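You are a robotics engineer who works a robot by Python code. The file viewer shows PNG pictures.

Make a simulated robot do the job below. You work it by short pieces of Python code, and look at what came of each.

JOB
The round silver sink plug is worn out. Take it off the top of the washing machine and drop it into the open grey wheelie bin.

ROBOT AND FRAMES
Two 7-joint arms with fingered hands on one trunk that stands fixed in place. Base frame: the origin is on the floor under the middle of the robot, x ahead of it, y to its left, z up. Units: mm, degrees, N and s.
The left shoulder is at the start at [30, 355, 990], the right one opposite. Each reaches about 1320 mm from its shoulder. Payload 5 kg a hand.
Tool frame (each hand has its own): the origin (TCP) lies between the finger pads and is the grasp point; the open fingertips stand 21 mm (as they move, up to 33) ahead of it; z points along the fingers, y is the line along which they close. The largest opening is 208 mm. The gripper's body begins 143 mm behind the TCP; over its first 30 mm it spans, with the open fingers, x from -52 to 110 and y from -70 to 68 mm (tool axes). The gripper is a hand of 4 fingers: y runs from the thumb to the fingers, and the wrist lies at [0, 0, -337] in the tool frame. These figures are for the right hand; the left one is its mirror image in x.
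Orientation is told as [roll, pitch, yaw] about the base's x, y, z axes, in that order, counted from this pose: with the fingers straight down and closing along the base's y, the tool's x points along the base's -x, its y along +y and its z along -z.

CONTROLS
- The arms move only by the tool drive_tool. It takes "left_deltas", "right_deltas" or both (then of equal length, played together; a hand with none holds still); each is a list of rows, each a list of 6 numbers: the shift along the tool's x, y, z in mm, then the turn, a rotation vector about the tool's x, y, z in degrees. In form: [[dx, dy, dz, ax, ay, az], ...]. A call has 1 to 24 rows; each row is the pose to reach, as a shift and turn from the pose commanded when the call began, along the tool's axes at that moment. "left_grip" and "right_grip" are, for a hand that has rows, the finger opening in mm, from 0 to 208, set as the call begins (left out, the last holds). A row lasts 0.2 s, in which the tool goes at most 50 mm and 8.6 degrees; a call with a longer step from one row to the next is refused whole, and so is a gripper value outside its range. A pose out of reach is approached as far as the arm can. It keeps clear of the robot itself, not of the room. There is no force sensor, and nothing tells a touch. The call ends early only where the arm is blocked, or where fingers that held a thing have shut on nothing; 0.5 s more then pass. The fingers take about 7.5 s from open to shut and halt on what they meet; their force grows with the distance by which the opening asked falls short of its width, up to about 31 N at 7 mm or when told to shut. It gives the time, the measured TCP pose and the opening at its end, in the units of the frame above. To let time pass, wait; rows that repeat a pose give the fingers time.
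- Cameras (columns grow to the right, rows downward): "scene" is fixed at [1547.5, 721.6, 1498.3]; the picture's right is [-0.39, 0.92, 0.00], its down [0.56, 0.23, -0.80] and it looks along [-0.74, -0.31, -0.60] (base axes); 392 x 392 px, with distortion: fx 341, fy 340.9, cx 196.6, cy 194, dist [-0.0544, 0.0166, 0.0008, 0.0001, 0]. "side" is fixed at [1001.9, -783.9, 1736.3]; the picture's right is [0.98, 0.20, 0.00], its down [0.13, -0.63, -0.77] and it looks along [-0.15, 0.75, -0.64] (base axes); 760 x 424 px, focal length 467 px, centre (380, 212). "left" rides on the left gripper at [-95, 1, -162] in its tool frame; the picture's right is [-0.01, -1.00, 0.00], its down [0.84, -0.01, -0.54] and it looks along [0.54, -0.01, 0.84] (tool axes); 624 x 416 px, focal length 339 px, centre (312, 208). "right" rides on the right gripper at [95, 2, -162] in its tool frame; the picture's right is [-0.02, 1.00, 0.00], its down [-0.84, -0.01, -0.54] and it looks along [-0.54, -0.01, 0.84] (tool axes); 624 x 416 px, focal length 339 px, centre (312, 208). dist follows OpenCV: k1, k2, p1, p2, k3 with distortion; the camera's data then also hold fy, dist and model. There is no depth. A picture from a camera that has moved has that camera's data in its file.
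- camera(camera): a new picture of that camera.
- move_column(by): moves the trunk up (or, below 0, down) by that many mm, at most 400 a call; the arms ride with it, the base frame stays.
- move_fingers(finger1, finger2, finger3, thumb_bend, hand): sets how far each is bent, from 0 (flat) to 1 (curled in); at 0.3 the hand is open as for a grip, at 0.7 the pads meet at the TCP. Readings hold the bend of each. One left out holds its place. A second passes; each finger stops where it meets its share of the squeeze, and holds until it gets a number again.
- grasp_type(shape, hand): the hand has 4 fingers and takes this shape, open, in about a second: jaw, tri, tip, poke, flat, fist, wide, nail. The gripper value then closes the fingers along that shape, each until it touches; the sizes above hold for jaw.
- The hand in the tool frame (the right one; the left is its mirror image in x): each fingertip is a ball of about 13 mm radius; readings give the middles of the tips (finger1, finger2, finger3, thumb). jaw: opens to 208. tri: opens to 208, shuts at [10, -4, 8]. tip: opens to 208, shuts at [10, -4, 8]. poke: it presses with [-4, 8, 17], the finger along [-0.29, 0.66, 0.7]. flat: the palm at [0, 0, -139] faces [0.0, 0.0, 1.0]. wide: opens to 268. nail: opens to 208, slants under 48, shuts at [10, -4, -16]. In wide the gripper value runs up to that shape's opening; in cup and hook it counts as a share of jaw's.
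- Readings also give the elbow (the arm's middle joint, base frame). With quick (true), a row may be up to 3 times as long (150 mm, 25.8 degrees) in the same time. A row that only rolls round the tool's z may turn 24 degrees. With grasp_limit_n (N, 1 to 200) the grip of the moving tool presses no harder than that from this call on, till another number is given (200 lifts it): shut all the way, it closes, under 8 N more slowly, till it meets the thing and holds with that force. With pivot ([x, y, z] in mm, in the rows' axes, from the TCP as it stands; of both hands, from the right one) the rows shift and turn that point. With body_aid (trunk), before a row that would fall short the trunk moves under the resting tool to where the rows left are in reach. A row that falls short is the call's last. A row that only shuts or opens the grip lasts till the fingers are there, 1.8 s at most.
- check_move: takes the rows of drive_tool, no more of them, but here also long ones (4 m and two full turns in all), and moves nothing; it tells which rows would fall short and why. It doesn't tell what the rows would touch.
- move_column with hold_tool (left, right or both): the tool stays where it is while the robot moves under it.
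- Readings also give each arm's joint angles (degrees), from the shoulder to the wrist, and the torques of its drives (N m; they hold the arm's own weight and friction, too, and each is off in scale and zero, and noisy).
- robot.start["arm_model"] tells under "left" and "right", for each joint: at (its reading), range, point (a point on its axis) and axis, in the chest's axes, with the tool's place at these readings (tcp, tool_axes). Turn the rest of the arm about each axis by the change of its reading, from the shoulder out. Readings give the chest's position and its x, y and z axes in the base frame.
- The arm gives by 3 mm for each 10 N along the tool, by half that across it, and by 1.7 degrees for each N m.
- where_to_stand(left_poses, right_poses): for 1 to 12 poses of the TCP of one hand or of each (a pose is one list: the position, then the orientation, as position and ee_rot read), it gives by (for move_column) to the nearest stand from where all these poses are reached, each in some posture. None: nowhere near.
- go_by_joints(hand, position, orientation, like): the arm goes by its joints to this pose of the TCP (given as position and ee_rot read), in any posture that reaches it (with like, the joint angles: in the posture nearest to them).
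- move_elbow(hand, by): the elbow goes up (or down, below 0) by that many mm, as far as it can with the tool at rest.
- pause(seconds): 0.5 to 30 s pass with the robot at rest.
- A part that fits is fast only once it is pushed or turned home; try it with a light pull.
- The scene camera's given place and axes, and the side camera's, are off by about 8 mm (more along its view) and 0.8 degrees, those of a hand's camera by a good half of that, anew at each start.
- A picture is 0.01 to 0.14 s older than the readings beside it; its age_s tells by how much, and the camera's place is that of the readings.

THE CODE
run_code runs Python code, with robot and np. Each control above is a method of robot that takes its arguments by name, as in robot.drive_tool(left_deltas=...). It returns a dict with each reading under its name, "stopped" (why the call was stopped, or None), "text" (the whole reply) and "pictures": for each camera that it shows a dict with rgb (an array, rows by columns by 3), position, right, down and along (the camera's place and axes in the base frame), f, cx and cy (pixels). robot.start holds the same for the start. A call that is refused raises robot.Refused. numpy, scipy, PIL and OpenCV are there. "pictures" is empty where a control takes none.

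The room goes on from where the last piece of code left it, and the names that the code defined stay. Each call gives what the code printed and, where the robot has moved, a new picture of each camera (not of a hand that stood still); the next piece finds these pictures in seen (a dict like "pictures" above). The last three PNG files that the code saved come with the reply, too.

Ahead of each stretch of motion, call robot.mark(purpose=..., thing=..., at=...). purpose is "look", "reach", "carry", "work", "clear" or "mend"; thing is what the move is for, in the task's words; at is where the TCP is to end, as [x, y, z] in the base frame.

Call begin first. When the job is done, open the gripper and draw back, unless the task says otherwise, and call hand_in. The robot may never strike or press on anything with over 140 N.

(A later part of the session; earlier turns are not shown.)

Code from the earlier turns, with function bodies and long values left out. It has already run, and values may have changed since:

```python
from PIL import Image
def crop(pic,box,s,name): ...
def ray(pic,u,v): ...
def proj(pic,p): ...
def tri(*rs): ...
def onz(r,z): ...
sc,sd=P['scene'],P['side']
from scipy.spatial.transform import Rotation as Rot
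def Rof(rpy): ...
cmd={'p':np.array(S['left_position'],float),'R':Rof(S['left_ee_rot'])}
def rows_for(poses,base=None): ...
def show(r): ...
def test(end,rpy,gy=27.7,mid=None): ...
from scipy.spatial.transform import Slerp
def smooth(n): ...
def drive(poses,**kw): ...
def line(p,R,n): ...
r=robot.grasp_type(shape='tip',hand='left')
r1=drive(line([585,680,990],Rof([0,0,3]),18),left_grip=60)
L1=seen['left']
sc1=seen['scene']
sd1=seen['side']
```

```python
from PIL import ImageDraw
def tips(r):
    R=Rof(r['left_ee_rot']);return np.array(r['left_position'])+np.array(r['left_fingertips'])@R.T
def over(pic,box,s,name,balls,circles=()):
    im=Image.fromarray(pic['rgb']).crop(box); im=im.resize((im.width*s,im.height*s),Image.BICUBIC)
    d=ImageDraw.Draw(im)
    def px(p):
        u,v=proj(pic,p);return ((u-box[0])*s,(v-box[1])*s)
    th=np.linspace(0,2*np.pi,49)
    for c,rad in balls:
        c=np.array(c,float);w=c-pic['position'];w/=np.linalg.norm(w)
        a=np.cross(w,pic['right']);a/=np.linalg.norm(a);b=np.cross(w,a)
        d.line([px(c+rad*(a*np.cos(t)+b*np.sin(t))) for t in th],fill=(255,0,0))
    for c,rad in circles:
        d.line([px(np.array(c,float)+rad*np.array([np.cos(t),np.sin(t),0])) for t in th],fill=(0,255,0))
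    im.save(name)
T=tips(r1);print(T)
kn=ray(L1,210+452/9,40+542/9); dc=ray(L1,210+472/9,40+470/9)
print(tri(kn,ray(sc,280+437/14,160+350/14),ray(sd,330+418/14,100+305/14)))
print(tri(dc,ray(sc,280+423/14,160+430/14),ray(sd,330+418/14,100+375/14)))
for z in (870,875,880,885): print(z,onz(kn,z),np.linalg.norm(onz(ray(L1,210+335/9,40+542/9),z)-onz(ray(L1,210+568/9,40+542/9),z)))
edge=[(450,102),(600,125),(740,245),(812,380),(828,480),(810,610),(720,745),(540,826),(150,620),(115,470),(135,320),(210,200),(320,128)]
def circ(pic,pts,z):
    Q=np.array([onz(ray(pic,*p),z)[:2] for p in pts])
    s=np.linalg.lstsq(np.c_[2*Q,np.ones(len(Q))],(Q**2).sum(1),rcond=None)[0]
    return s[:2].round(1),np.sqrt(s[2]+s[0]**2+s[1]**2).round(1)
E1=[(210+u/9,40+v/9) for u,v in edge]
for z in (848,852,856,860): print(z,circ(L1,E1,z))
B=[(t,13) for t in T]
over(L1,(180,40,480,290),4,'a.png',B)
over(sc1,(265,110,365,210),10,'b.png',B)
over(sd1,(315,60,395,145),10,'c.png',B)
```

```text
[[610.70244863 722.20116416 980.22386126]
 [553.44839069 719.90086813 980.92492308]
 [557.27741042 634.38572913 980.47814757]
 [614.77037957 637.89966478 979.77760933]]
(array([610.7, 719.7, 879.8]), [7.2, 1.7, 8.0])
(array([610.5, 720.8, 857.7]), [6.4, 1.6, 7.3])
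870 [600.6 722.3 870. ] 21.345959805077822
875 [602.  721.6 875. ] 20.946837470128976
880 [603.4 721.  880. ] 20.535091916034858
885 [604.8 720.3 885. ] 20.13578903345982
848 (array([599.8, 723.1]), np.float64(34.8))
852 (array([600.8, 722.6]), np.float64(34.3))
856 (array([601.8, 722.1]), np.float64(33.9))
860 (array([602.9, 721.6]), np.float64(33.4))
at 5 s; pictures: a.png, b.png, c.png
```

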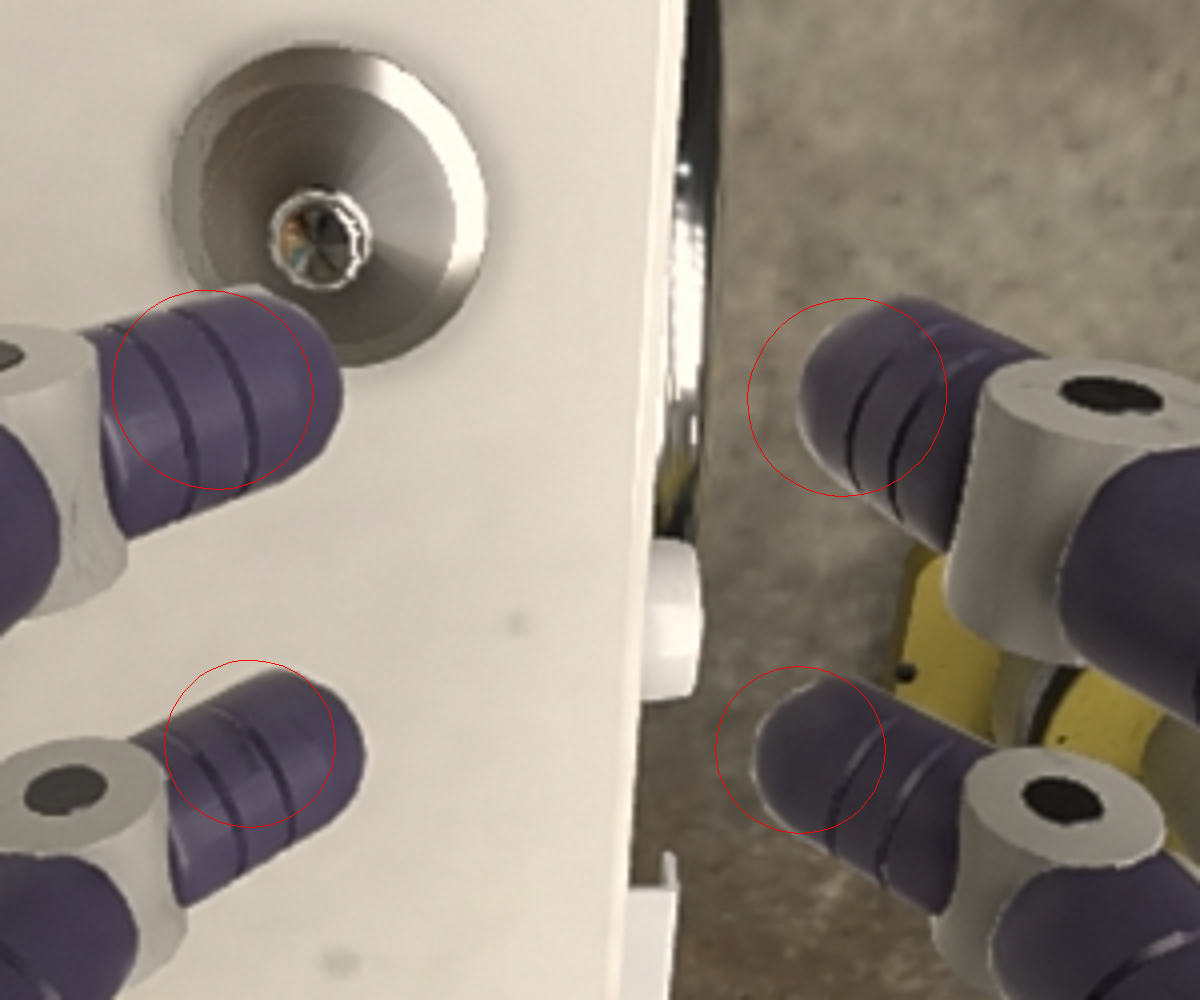

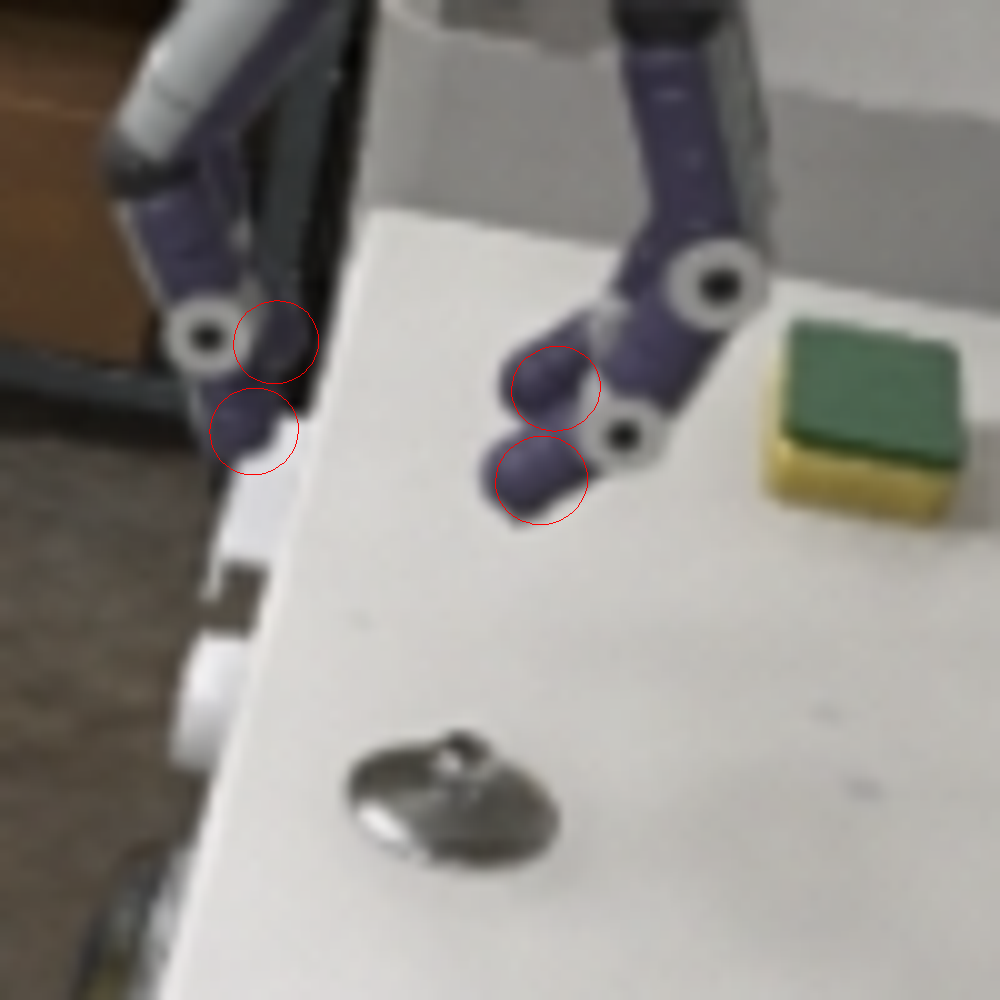

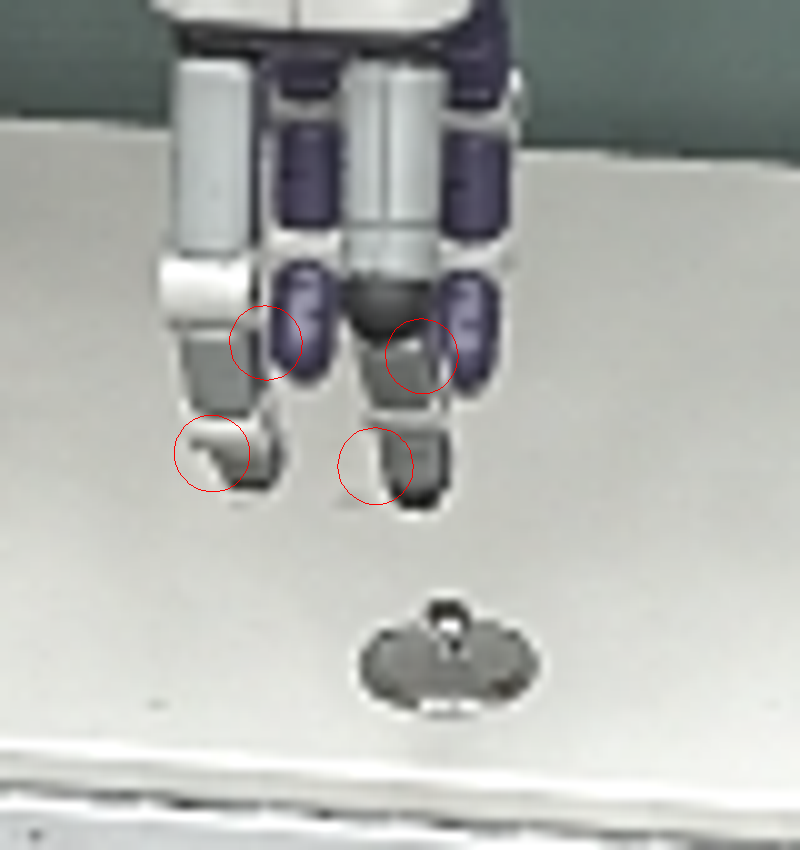

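```python
osc=np.array([-1.6,-0.5]);osd=np.array([4.2,0.3]);oL=np.array([8.3,0.4])
def cr(pic,uv,o): return ray(pic,*(np.array(uv)-o))
k_sc=(280+437/14,160+350/14);k_sd=(330+418/14,100+305/14);k_L1=(210+452/9,40+542/9)
print(tri(cr(sc,k_sc,osc),cr(sd,k_sd,osd)))
print(tri(cr(sc,k_sc,osc),cr(sd,k_sd,osd),cr(L1,k_L1,oL)))
print(tri(cr(sc,(280+423/14,160+430/14),osc),cr(sd,(330+418/14,100+375/14),osd),cr(L1,(210+472/9,40+470/9),oL)))
print('FR',tri(cr(sc,(1118/4,868/4),osc),cr(sd,(797/2,282/2),osd)))
print('spot',tri(cr(sc,(265+86.0,110+78.8),osc),cr(sd,(330+280/14,100+141/14),osd)))
print('spot',tri(cr(sc,(265+82.5,110+71.4),osc),cr(sd,(330+130/14,100+147/14),osd),cr(L1,(19,165),oL)))
print('spot',tri(cr(sc,(265+36.2,110+62.0),osc),cr(sd,(315+15.8,60+70.5),osd)))
```

```text
(array([601.1, 723.5, 874.2]), [0.0, 0.0])
(array([601. , 725.8, 873.8]), [2.3, 0.8, 2.8])
(array([600.8, 727.1, 851.5]), [2.3, 1.4, 3.2])
FR (array([760.5, 659.3, 847.8]), [0.9, 0.9])
spot (array([529.8, 848.5, 849. ]), [2.1, 2.1])
spot (array([520. , 860.5, 876. ]), [30.5, 47.2, 69.6])
spot (array([498.7, 680.8, 849.9]), [0.4, 0.4])
at 5 s; pictures: none, as the robot has not moved
```

```python
robot.mark(purpose='reach',thing='round silver sink plug',at=[573,727,882])
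r2=drive(line([573,727.5,915],Rof([0,0,0]),8),left_grip=44); show(r2)
L2=robot.camera(camera='left')['pictures']['left']; sc2=r2['pictures']['scene']; sd2=r2['pictures']['side']
def shifted(pic,o):
    q=dict(pic);q['cx']=pic['cx']+o[0];q['cy']=pic['cy']+o[1];return q
T=tips(r2);print(T)
B=[(t,13) for t in T]+[([601.3,726.5,875],10)]
C=[([601.3,726.5,851.5],34.3)]
over(shifted(L2,(9.5,.5)),(220,40,420,270),5,'a.png',B,C)
over(shifted(sc2,osc),(275,135,345,205),14,'b.png',B,C)
over(shifted(sd2,osd),(325,85,385,140),14,'c.png',B,C)
```

```text
stopped None
time_s 7.0
left_position [572.8, 729.0, 915.3]
left_ee_rot [-0.4, 0.2, -0.1]
left_width 44.0
left_shape tip
left_bend [0.62, 0.62, 0.62, 0.61]
left_fingertips [[-28.6, 34.0, 7.8], [28.6, 33.8, 8.2], [28.6, -34.3, 8.2], [-29.2, -35.1, 8.2]]
left_joint angles [-10.4, 114.3, 21.6, 96.3, -65.2, 94.7, -75.6]
left_joint torques [28.35, 43.59, 34.36, -13.56, 0.06, -0.05, 0.27]
left_elbow [110.7, 815.0, 1198.1]
Traceback (most recent call last):
  File "code10", line 4, in <module>
    L2=robot.camera(camera='left')['pictures']['left']; sc2=r2['pictures']['scene']; sd2=r2['pictures']['side']
                                                            ~~~~~~~~~~~~~~^^^^^^^^^
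KeyError: 'scene'
at 7 s; pictures: scene, left, side
```

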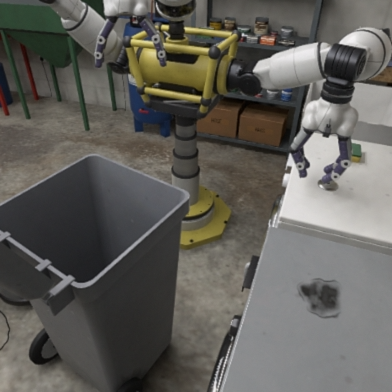

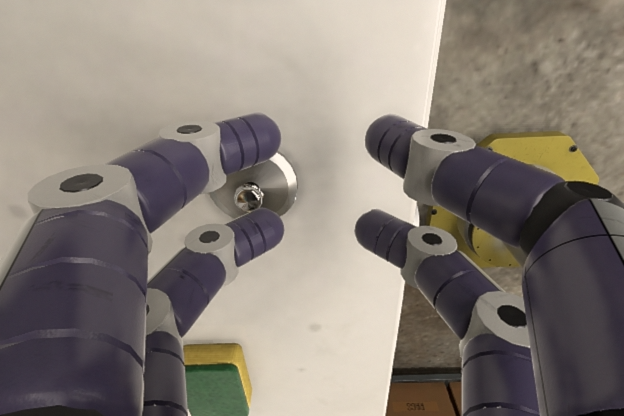

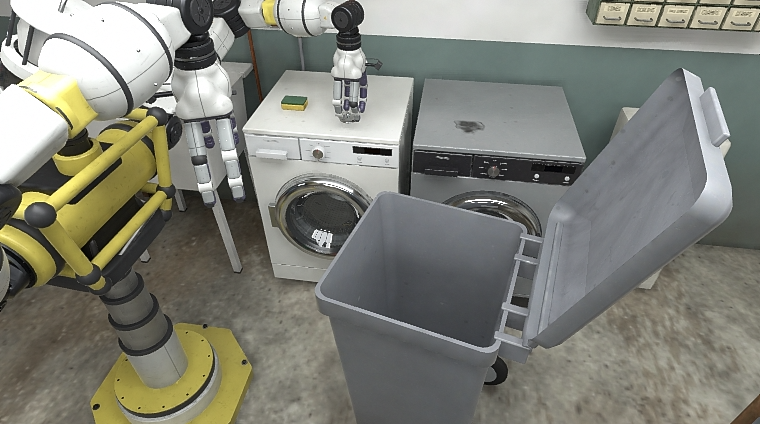

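```python
def shifted(pic,o):
    q=dict(pic);q['cx']=pic['cx']+o[0];q['cy']=pic['cy']+o[1];return q
def cam(c): return robot.camera(camera=c)['pictures'][c]
L2a=L2
L2=cam('left'); sc2=cam('scene'); sd2=cam('side')
print(np.abs(L2a['rgb'][140:230,200:310].astype(float)-L2['rgb'][140:230,200:310]).mean())
T=tips(r2);print(T)
B=[(t,13) for t in T]+[([601.3,726.5,875],10)]
C=[([601.3,726.5,851.5],34.3)]
over(shifted(L2,(9.5,.5)),(190,80,420,270),6,'a.png',B,C)
over(shifted(sc2,osc),(285,135,355,205),14,'b.png',B,C)
over(shifted(sd2,osd),(320,85,380,140),14,'c.png',B,C)
```

```text
12.213636363636363
[[601.43097195 762.89479879 907.16304357]
 [544.22966227 762.79184607 906.96411725]
 [544.11246784 694.69360644 907.43953818]
 [601.91065094 693.79274776 907.24336351]]
at 7 s; pictures: a.png, b.png, c.png
```

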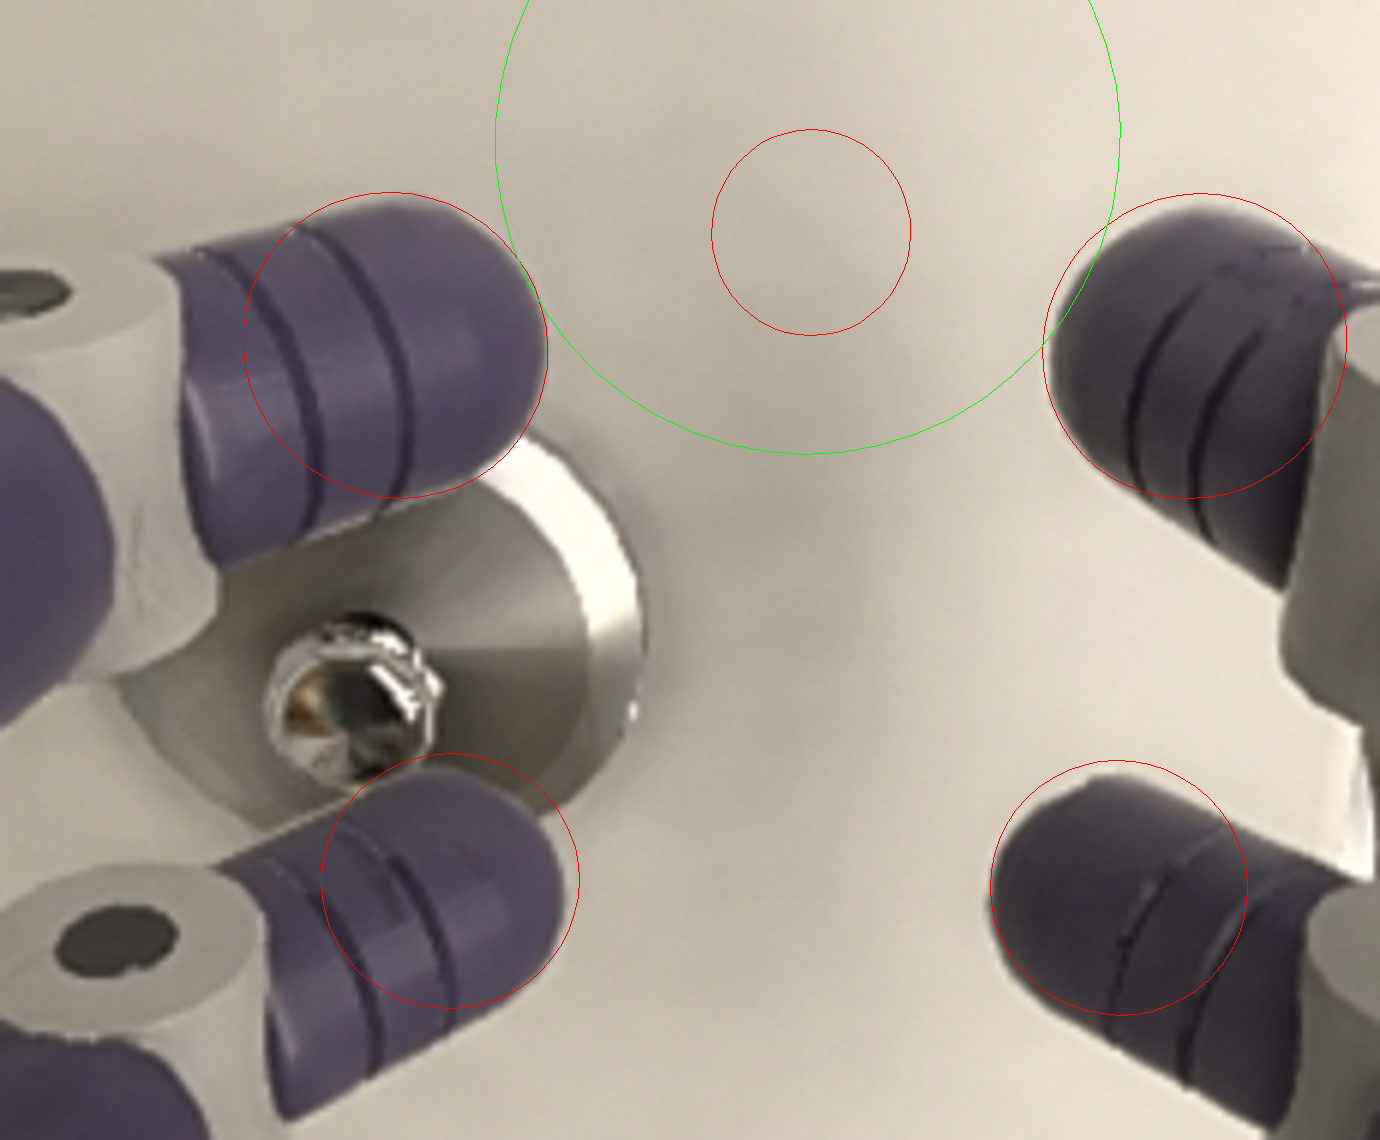

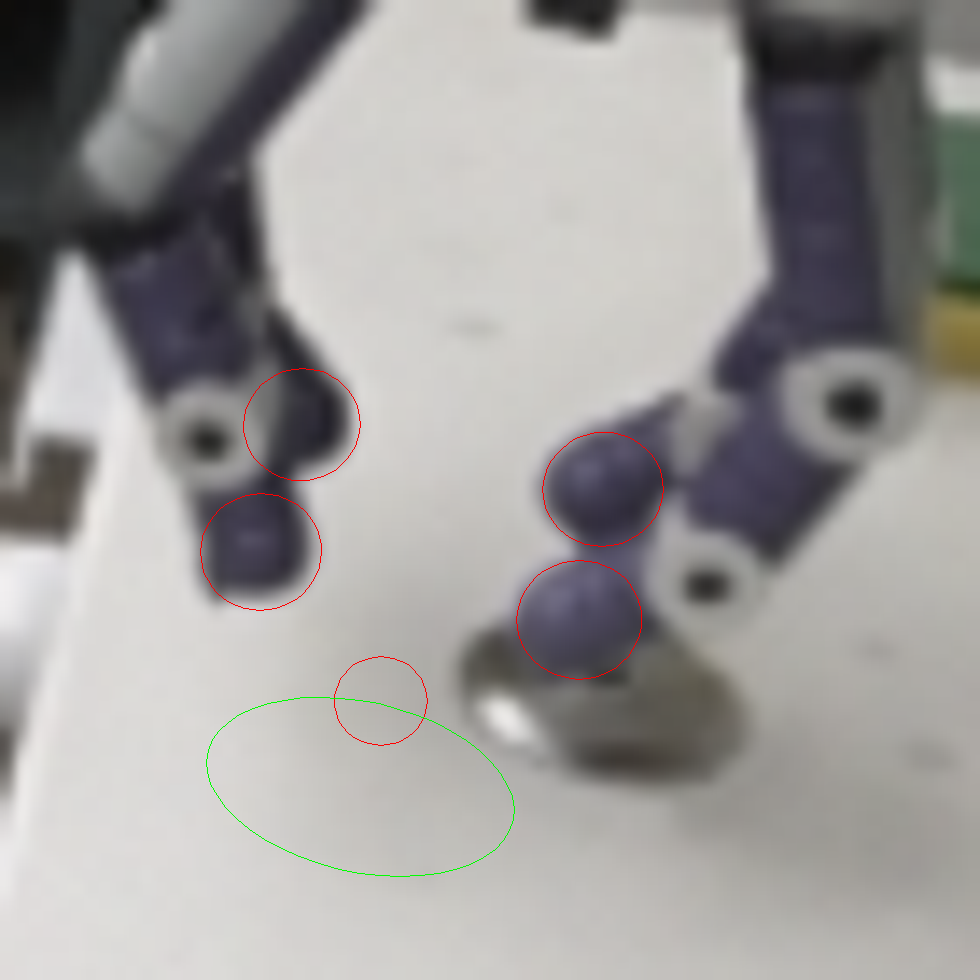

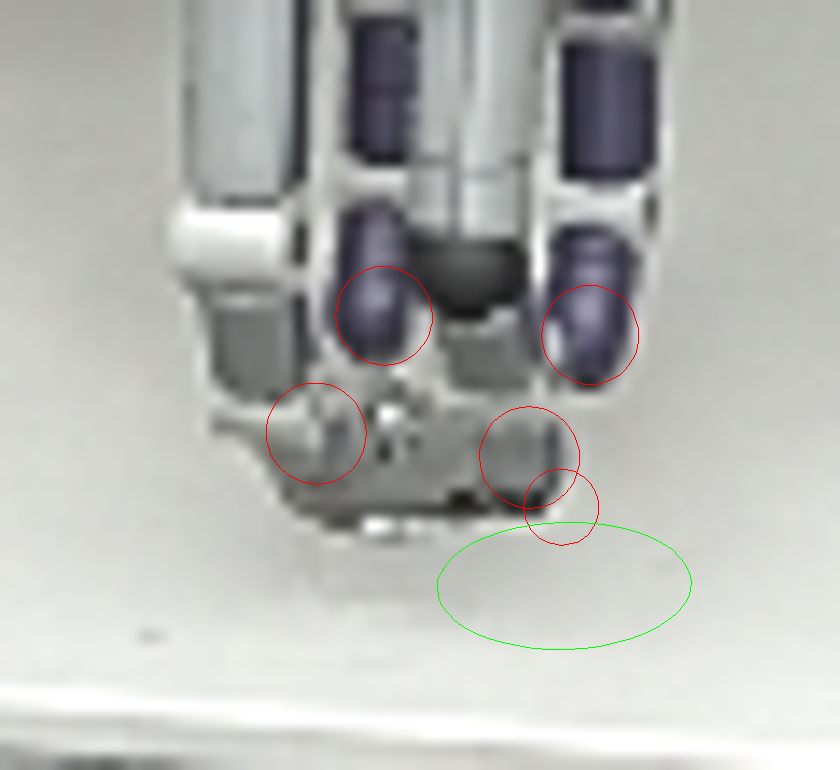

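```python
L2b=cam('left')
ims=[p['rgb'][110:250,190:370] for p in (L2a,L2,L2b)]
Image.fromarray(np.hstack(ims)).resize((540*3,140*3),Image.BICUBIC).save('a.png')
print(np.abs(ims[1].astype(float)-ims[2]).mean(), L2a['position'],L2['position'],L2b['position'])
oL=np.array([8.8,0.5])
k2=(190+352/6,80+712/6)
print('knob z875',onz(cr(L2,k2,oL),875))
print(tri(cr(L2,k2,oL),cr(sd2,(320+385/14,85+403/14),osd)))
E2=[(190+u/6,80+v/6) for u,v in [(520,433),(590,490),(632,570),(648,640),(636,725),(600,785),(562,815),(245,828),(170,765),(120,690)]]
for z in (849,852,855): print(z,circ(shifted(L2,oL),E2,z))
print('scene disc',onz(cr(sc2,(285+603/14,135+700/14),osc),852))
crop(L2b,(200,140,310,235),10,'b.png')
```

```text
14.215714285714286 [ 666.4  730.5 1075.6] [ 666.4  730.5 1075.6] [ 666.4  730.5 1075.6]
knob z875 [544.9 778.  875. ]
(array([539.9, 779.4, 870.5]), [2.0, 2.0])
849 (array([539.6, 780. ]), np.float64(34.8))
852 (array([541.3, 779.3]), np.float64(34.4))
855 (array([543. , 778.7]), np.float64(33.9))
scene disc [545.5 775.3 852. ]
at 7 s; pictures: a.png, b.png
```

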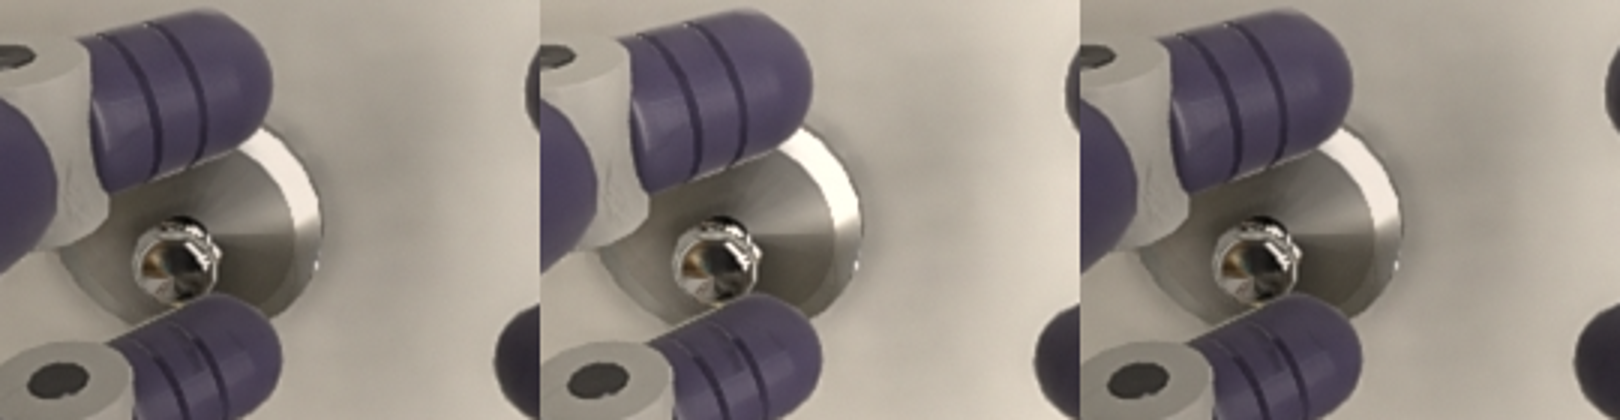

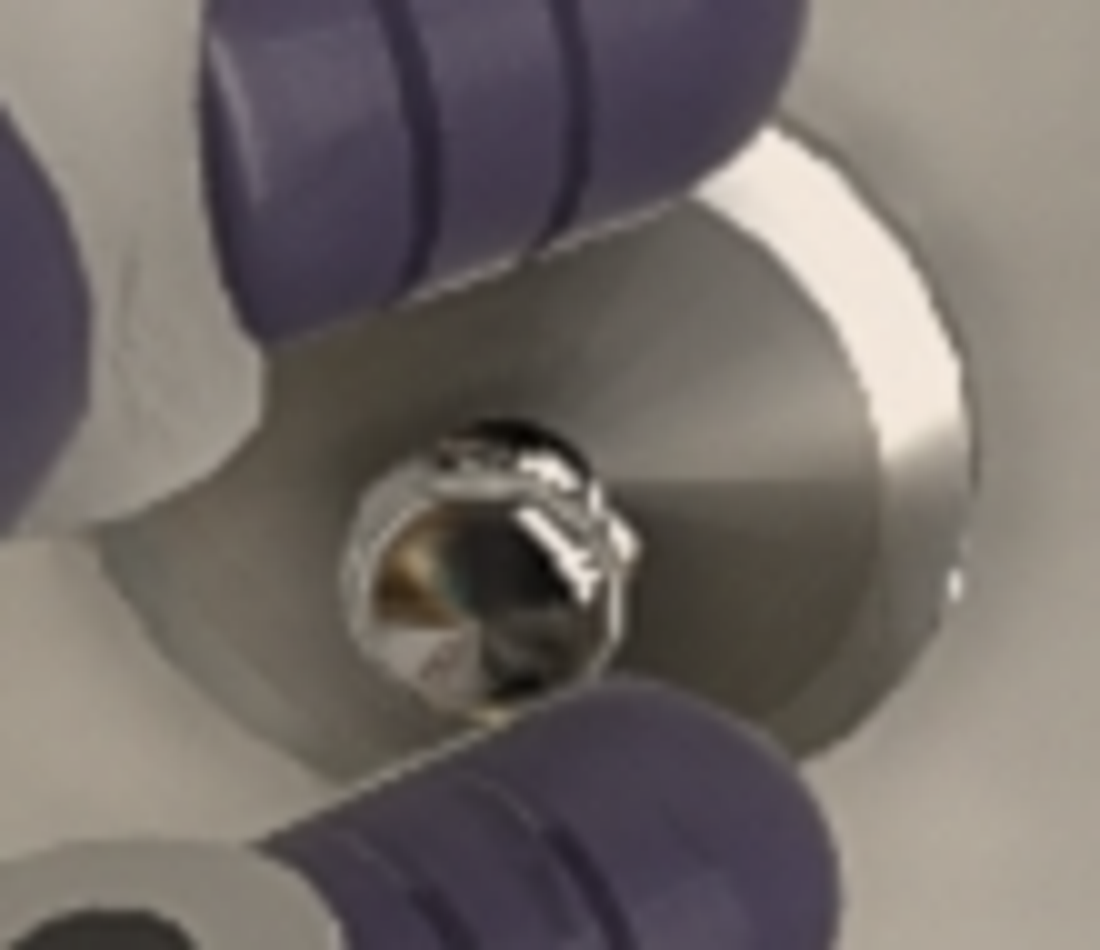

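```python
robot.mark(purpose='reach',thing='round silver sink plug',at=[514,778,882])
ps=line([514,777.5,910],Rof([0,0,0]),7)
ps=[(p+np.array([0,0,8*np.sin(np.pi*s)]),R) for (p,R),s in zip(ps,smooth(7))]
r3=drive(ps); show(r3)
L3=cam('left'); sc3=cam('scene'); sd3=cam('side')
T=tips(r3);print(T)
B=[(t,13) for t in T]+[([542.5,778.5,874],10)]
C=[([542.5,778.5,853],34.3)]
over(shifted(L3,oL),(220,50,420,270),5,'a.png',B,C)
over(shifted(sc3,osc),(295,135,365,205),14,'b.png',B,C)
over(shifted(sd3,osd),(312,82,372,137),14,'c.png',B,C)
```

```text
stopped None
time_s 8.8
left_position [512.8, 776.8, 908.7]
left_ee_rot [-0.4, 0.2, -0.1]
left_width 44.1
left_shape tip
left_bend [0.62, 0.62, 0.62, 0.61]
left_fingertips [[-28.6, 34.0, 7.8], [28.6, 33.8, 8.2], [28.6, -34.3, 8.2], [-29.2, -35.1, 8.2]]
left_joint angles [5.4, 106.6, 11.4, 99.2, -70.6, 101.3, -77.7]
left_joint torques [22.11, 47.86, 35.09, -11.6, 0.09, -0.07, 0.22]
left_elbow [57.9, 842.5, 1145.6]
[[541.43097195 810.69479879 900.56304357]
 [484.22966227 810.59184607 900.36411725]
 [484.11246784 742.49360644 900.83953818]
 [541.91065094 741.59274776 900.64336351]]
at 9 s; pictures: scene, left, side, a.png, b.png, c.png
```

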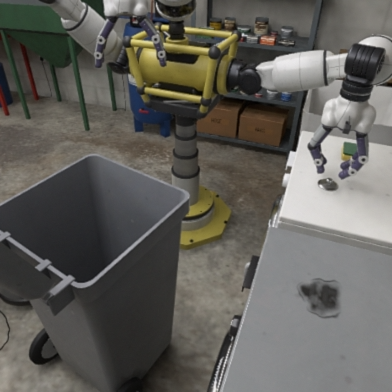

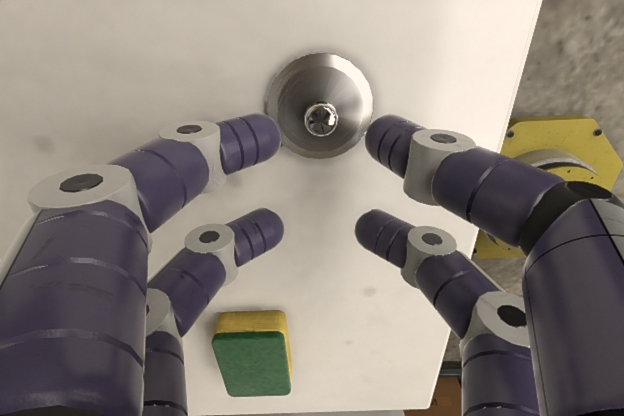

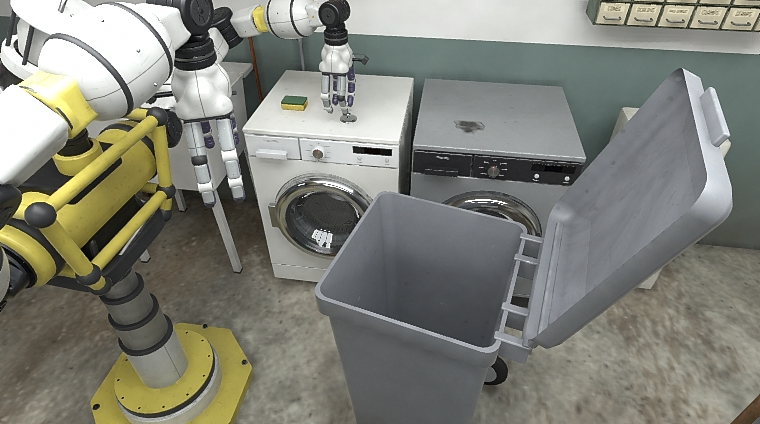

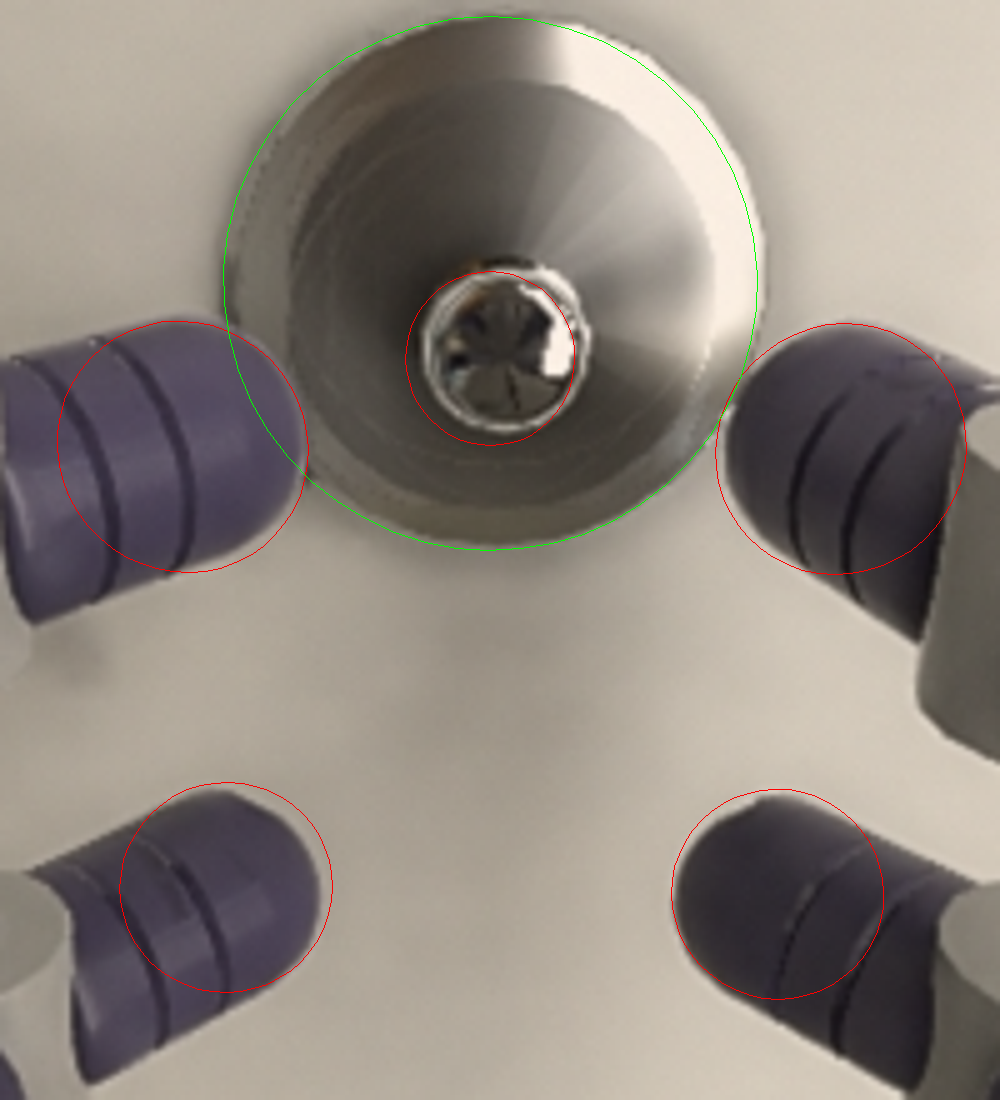

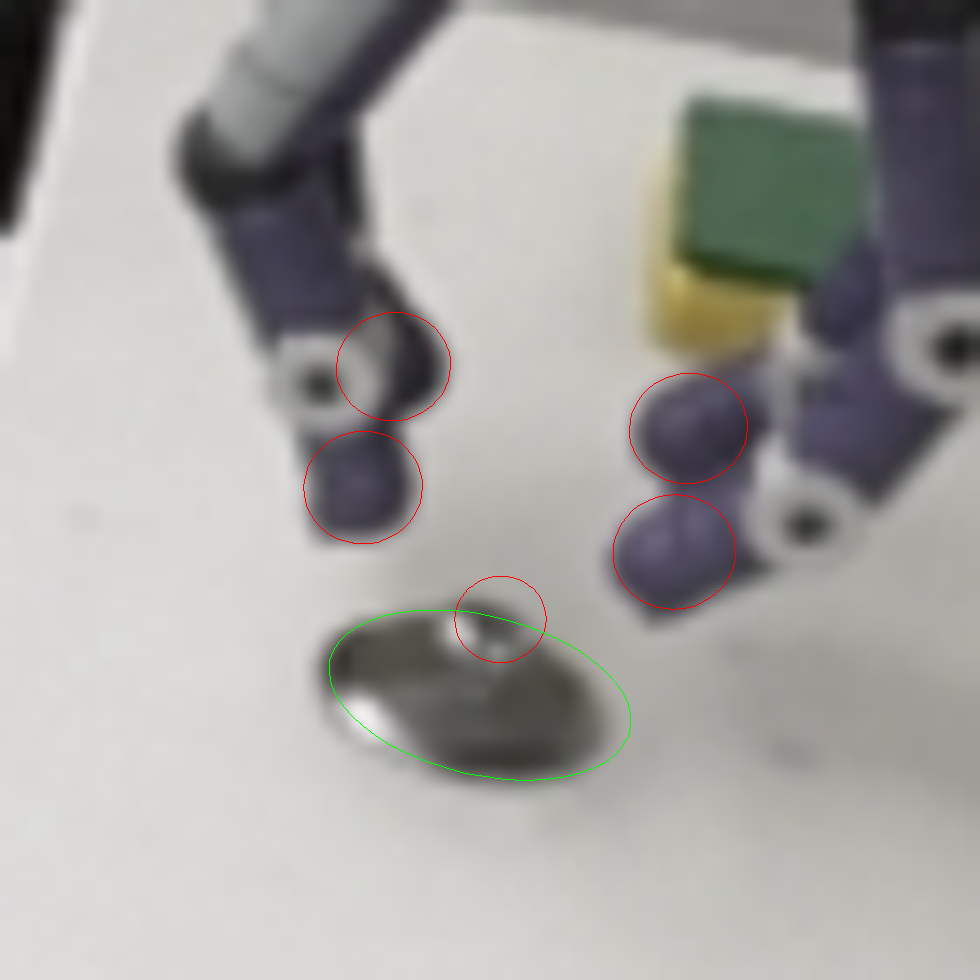

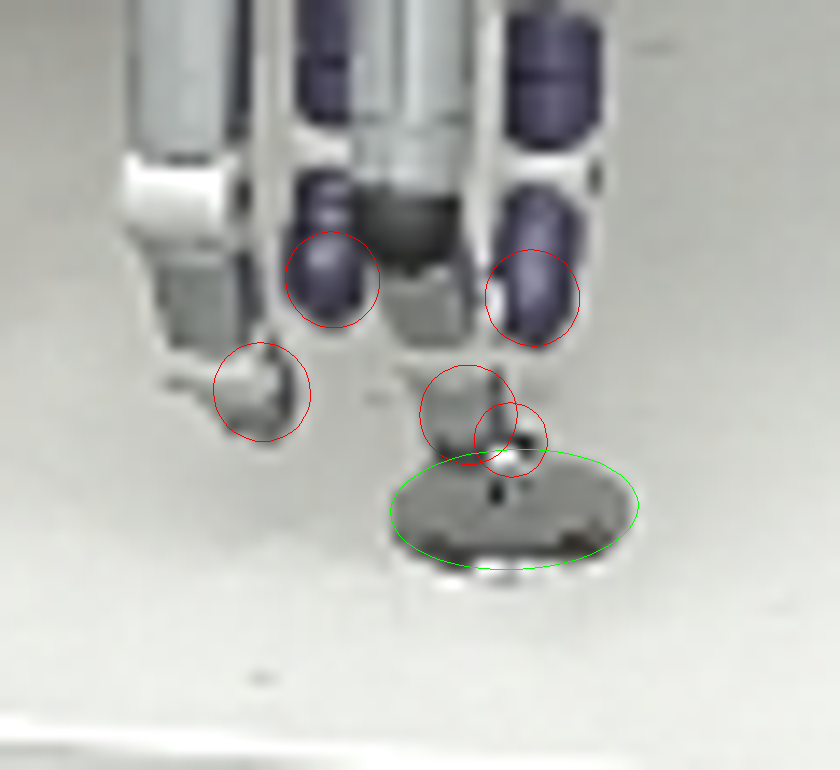

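```python
k3=(220+507/5,50+350/5)
print('knob',tri(cr(L2,k2,oL),cr(L3,k3,oL)))
print('knob apex',tri(cr(L2,(200+47.8,140+62.0),oL),cr(L3,(220+506/5,50+358/5),oL)))
E3=[(220+u/5,50+v/5) for u,v in [(490,14),(600,30),(700,100),(755,200),(766,280),(750,370),(680,475),(600,530),(490,551),(380,525),(315,480),(230,270),(255,170),(320,80),(400,30)]]
I3=[(220+u/5,50+v/5) for u,v in [(500,80),(600,100),(680,170),(716,280),(700,370),(600,483),(500,508),(400,482),(310,380),(289,290),(320,180),(400,105)]]
I2=[(200+u/10,140+v/10) for u,v in [(700,195),(790,260),(855,360),(882,470),(875,560),(840,660),(790,725),(180,520),(220,610),(300,700)]]
for z in (848,850,852,854,856,858,860):
    print(z,circ(shifted(L2,oL),E2,z),circ(shifted(L3,oL),E3,z),'|',circ(shifted(L2,oL),I2,z),circ(shifted(L3,oL),I3,z))
for z in (866,868,870,872,874): print(z,onz(cr(L2,k2,oL),z),onz(cr(L3,k3,oL),z))
print(tri(cr(L3,k3,oL),cr(sc3,(295+487/14,135+632/14),osc)),tri(cr(L3,k3,oL),cr(sd3,(312+507/14,82+452/14),osd)))
crop(L3,(255,40,385,170),8,'a.png')
```

```text
knob (array([545. , 777.2, 876.2]), [0.8, 0.8])
knob apex (array([545.4, 777.1, 880.8]), [0.5, 0.5])
848 (array([539.1, 780.2]), np.float64(35.0)) (array([541.3, 777.6]), np.float64(35.3)) | (array([537.8, 780.2]), np.float64(28.0)) (array([540.9, 776.9]), np.float64(28.2))
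850 (array([540.2, 779.8]), np.float64(34.7)) (array([541.9, 777.5]), np.float64(35.0)) | (array([538.9, 779.7]), np.float64(27.7)) (array([541.5, 776.9]), np.float64(27.9))
852 (array([541.3, 779.3]), np.float64(34.4)) (array([542.5, 777.6]), np.float64(34.7)) | (array([540. , 779.3]), np.float64(27.5)) (array([542.1, 776.9]), np.float64(27.7))
854 (array([542.4, 778.9]), np.float64(34.1)) (array([543.1, 777.6]), np.float64(34.4)) | (array([541.2, 778.9]), np.float64(27.3)) (array([542.7, 776.9]), np.float64(27.4))
856 (array([543.6, 778.4]), np.float64(33.8)) (array([543.7, 777.6]), np.float64(34.0)) | (array([542.3, 778.4]), np.float64(27.0)) (array([543.3, 776.9]), np.float64(27.2))
858 (array([544.6, 778. ]), np.float64(33.4)) (array([544.3, 777.6]), np.float64(33.7)) | (array([543.4, 778. ]), np.float64(26.8)) (array([543.9, 777. ]), np.float64(26.9))
860 (array([545.8, 777.6]), np.float64(33.2)) (array([544.9, 777.6]), np.float64(33.4)) | (array([544.5, 777.6]), np.float64(26.5)) (array([544.5, 777. ]), np.float64(26.7))
866 [539.5 780.1 866. ] [541.  776.5 866. ]
868 [540.7 779.7 868. ] [541.7 776.5 868. ]
870 [541.9 779.2 870. ] [542.4 776.5 870. ]
872 [543.1 778.7 872. ] [543.  776.5 872. ]
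874 [544.3 778.2 874. ] [543.7 776.5 874. ]
(array([542.2, 776.5, 869.6]), [0.0, 0.0]) (array([542.3, 776.5, 871.2]), [0.5, 0.5])
at 9 s; pictures: a.png
```

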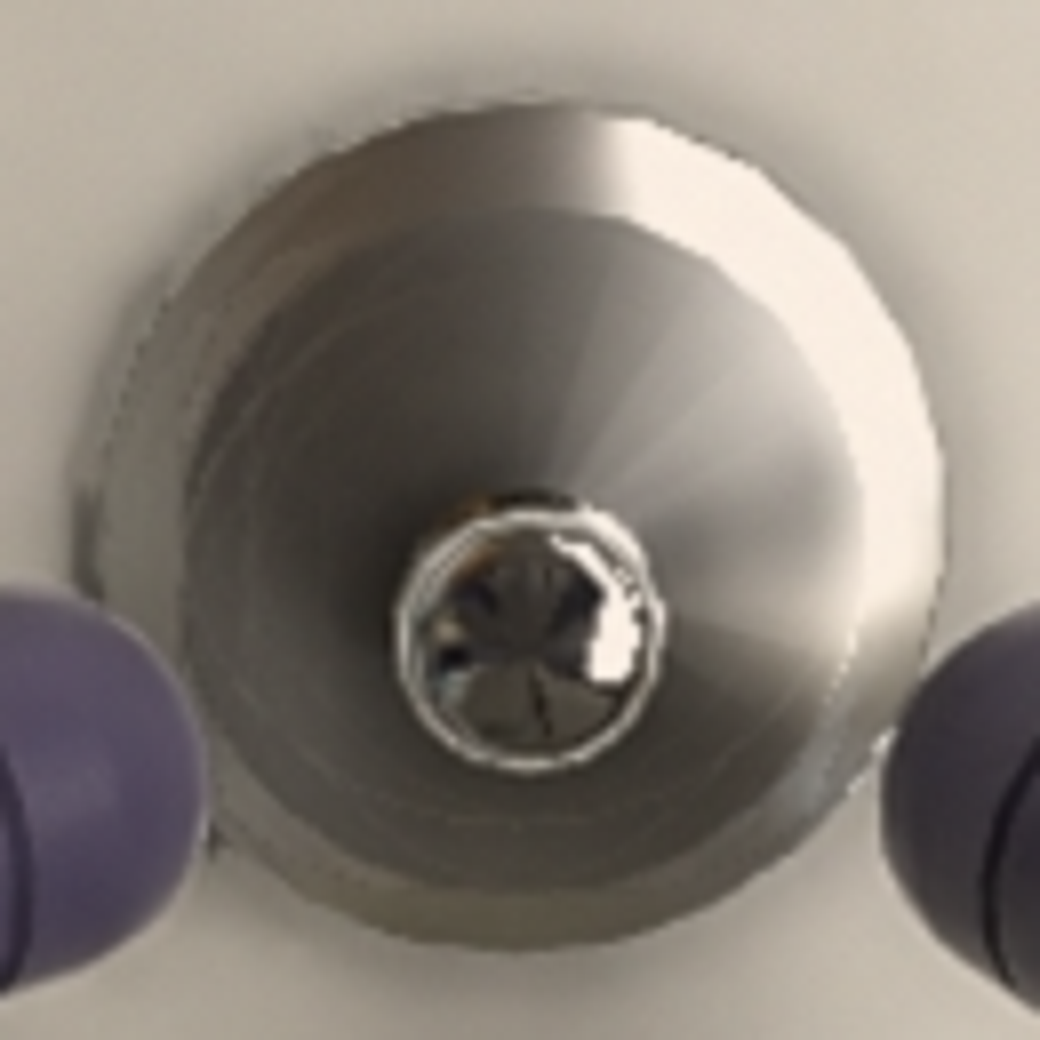

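```python
robot.mark(purpose='reach',thing='round silver sink plug',at=[514.5,777.5,879.5])
r4=drive(line([514.7,777.7,880],Rof([0,0,0]),5),left_grip=32); show(r4)
L4=cam('left'); sc4=cam('scene'); sd4=cam('side')
T=tips(r4);print(T)
B=[(t,13) for t in T]+[([543,777,872],9.6)]
C=[([543,777,853.5],34.3)]
over(shifted(L4,oL),(220,50,420,270),5,'a.png',B,C)
over(shifted(sc4,osc),(295,135,365,205),14,'b.png',B,C)
over(shifted(sd4,osd),(312,82,372,137),14,'c.png',B,C)
```

```text
stopped None
time_s 10.1
left_position [515.7, 776.8, 881.1]
left_ee_rot [-0.3, 0.3, -0.1]
left_width 32.1
left_shape tip
left_bend [0.64, 0.64, 0.64, 0.64]
left_fingertips [[-29.0, 28.1, 7.4], [29.7, 29.1, 7.8], [28.6, -29.0, 7.6], [-28.7, -28.4, 8.3]]
left_joint angles [5.7, 104.7, 9.8, 100.6, -72.6, 100.2, -77.1]
left_joint torques [23.25, 47.56, 34.73, -9.05, -0.04, 0.0, 0.21]
left_elbow [56.1, 845.2, 1126.1]
[[544.70901782 804.81028108 873.40123136]
 [486.00953175 805.91062454 873.30335751]
 [487.01075464 747.8106322  873.80179779]
 [544.30724114 748.30695837 872.79865472]]
at 10 s; pictures: scene, left, side, a.png, b.png, c.png
```

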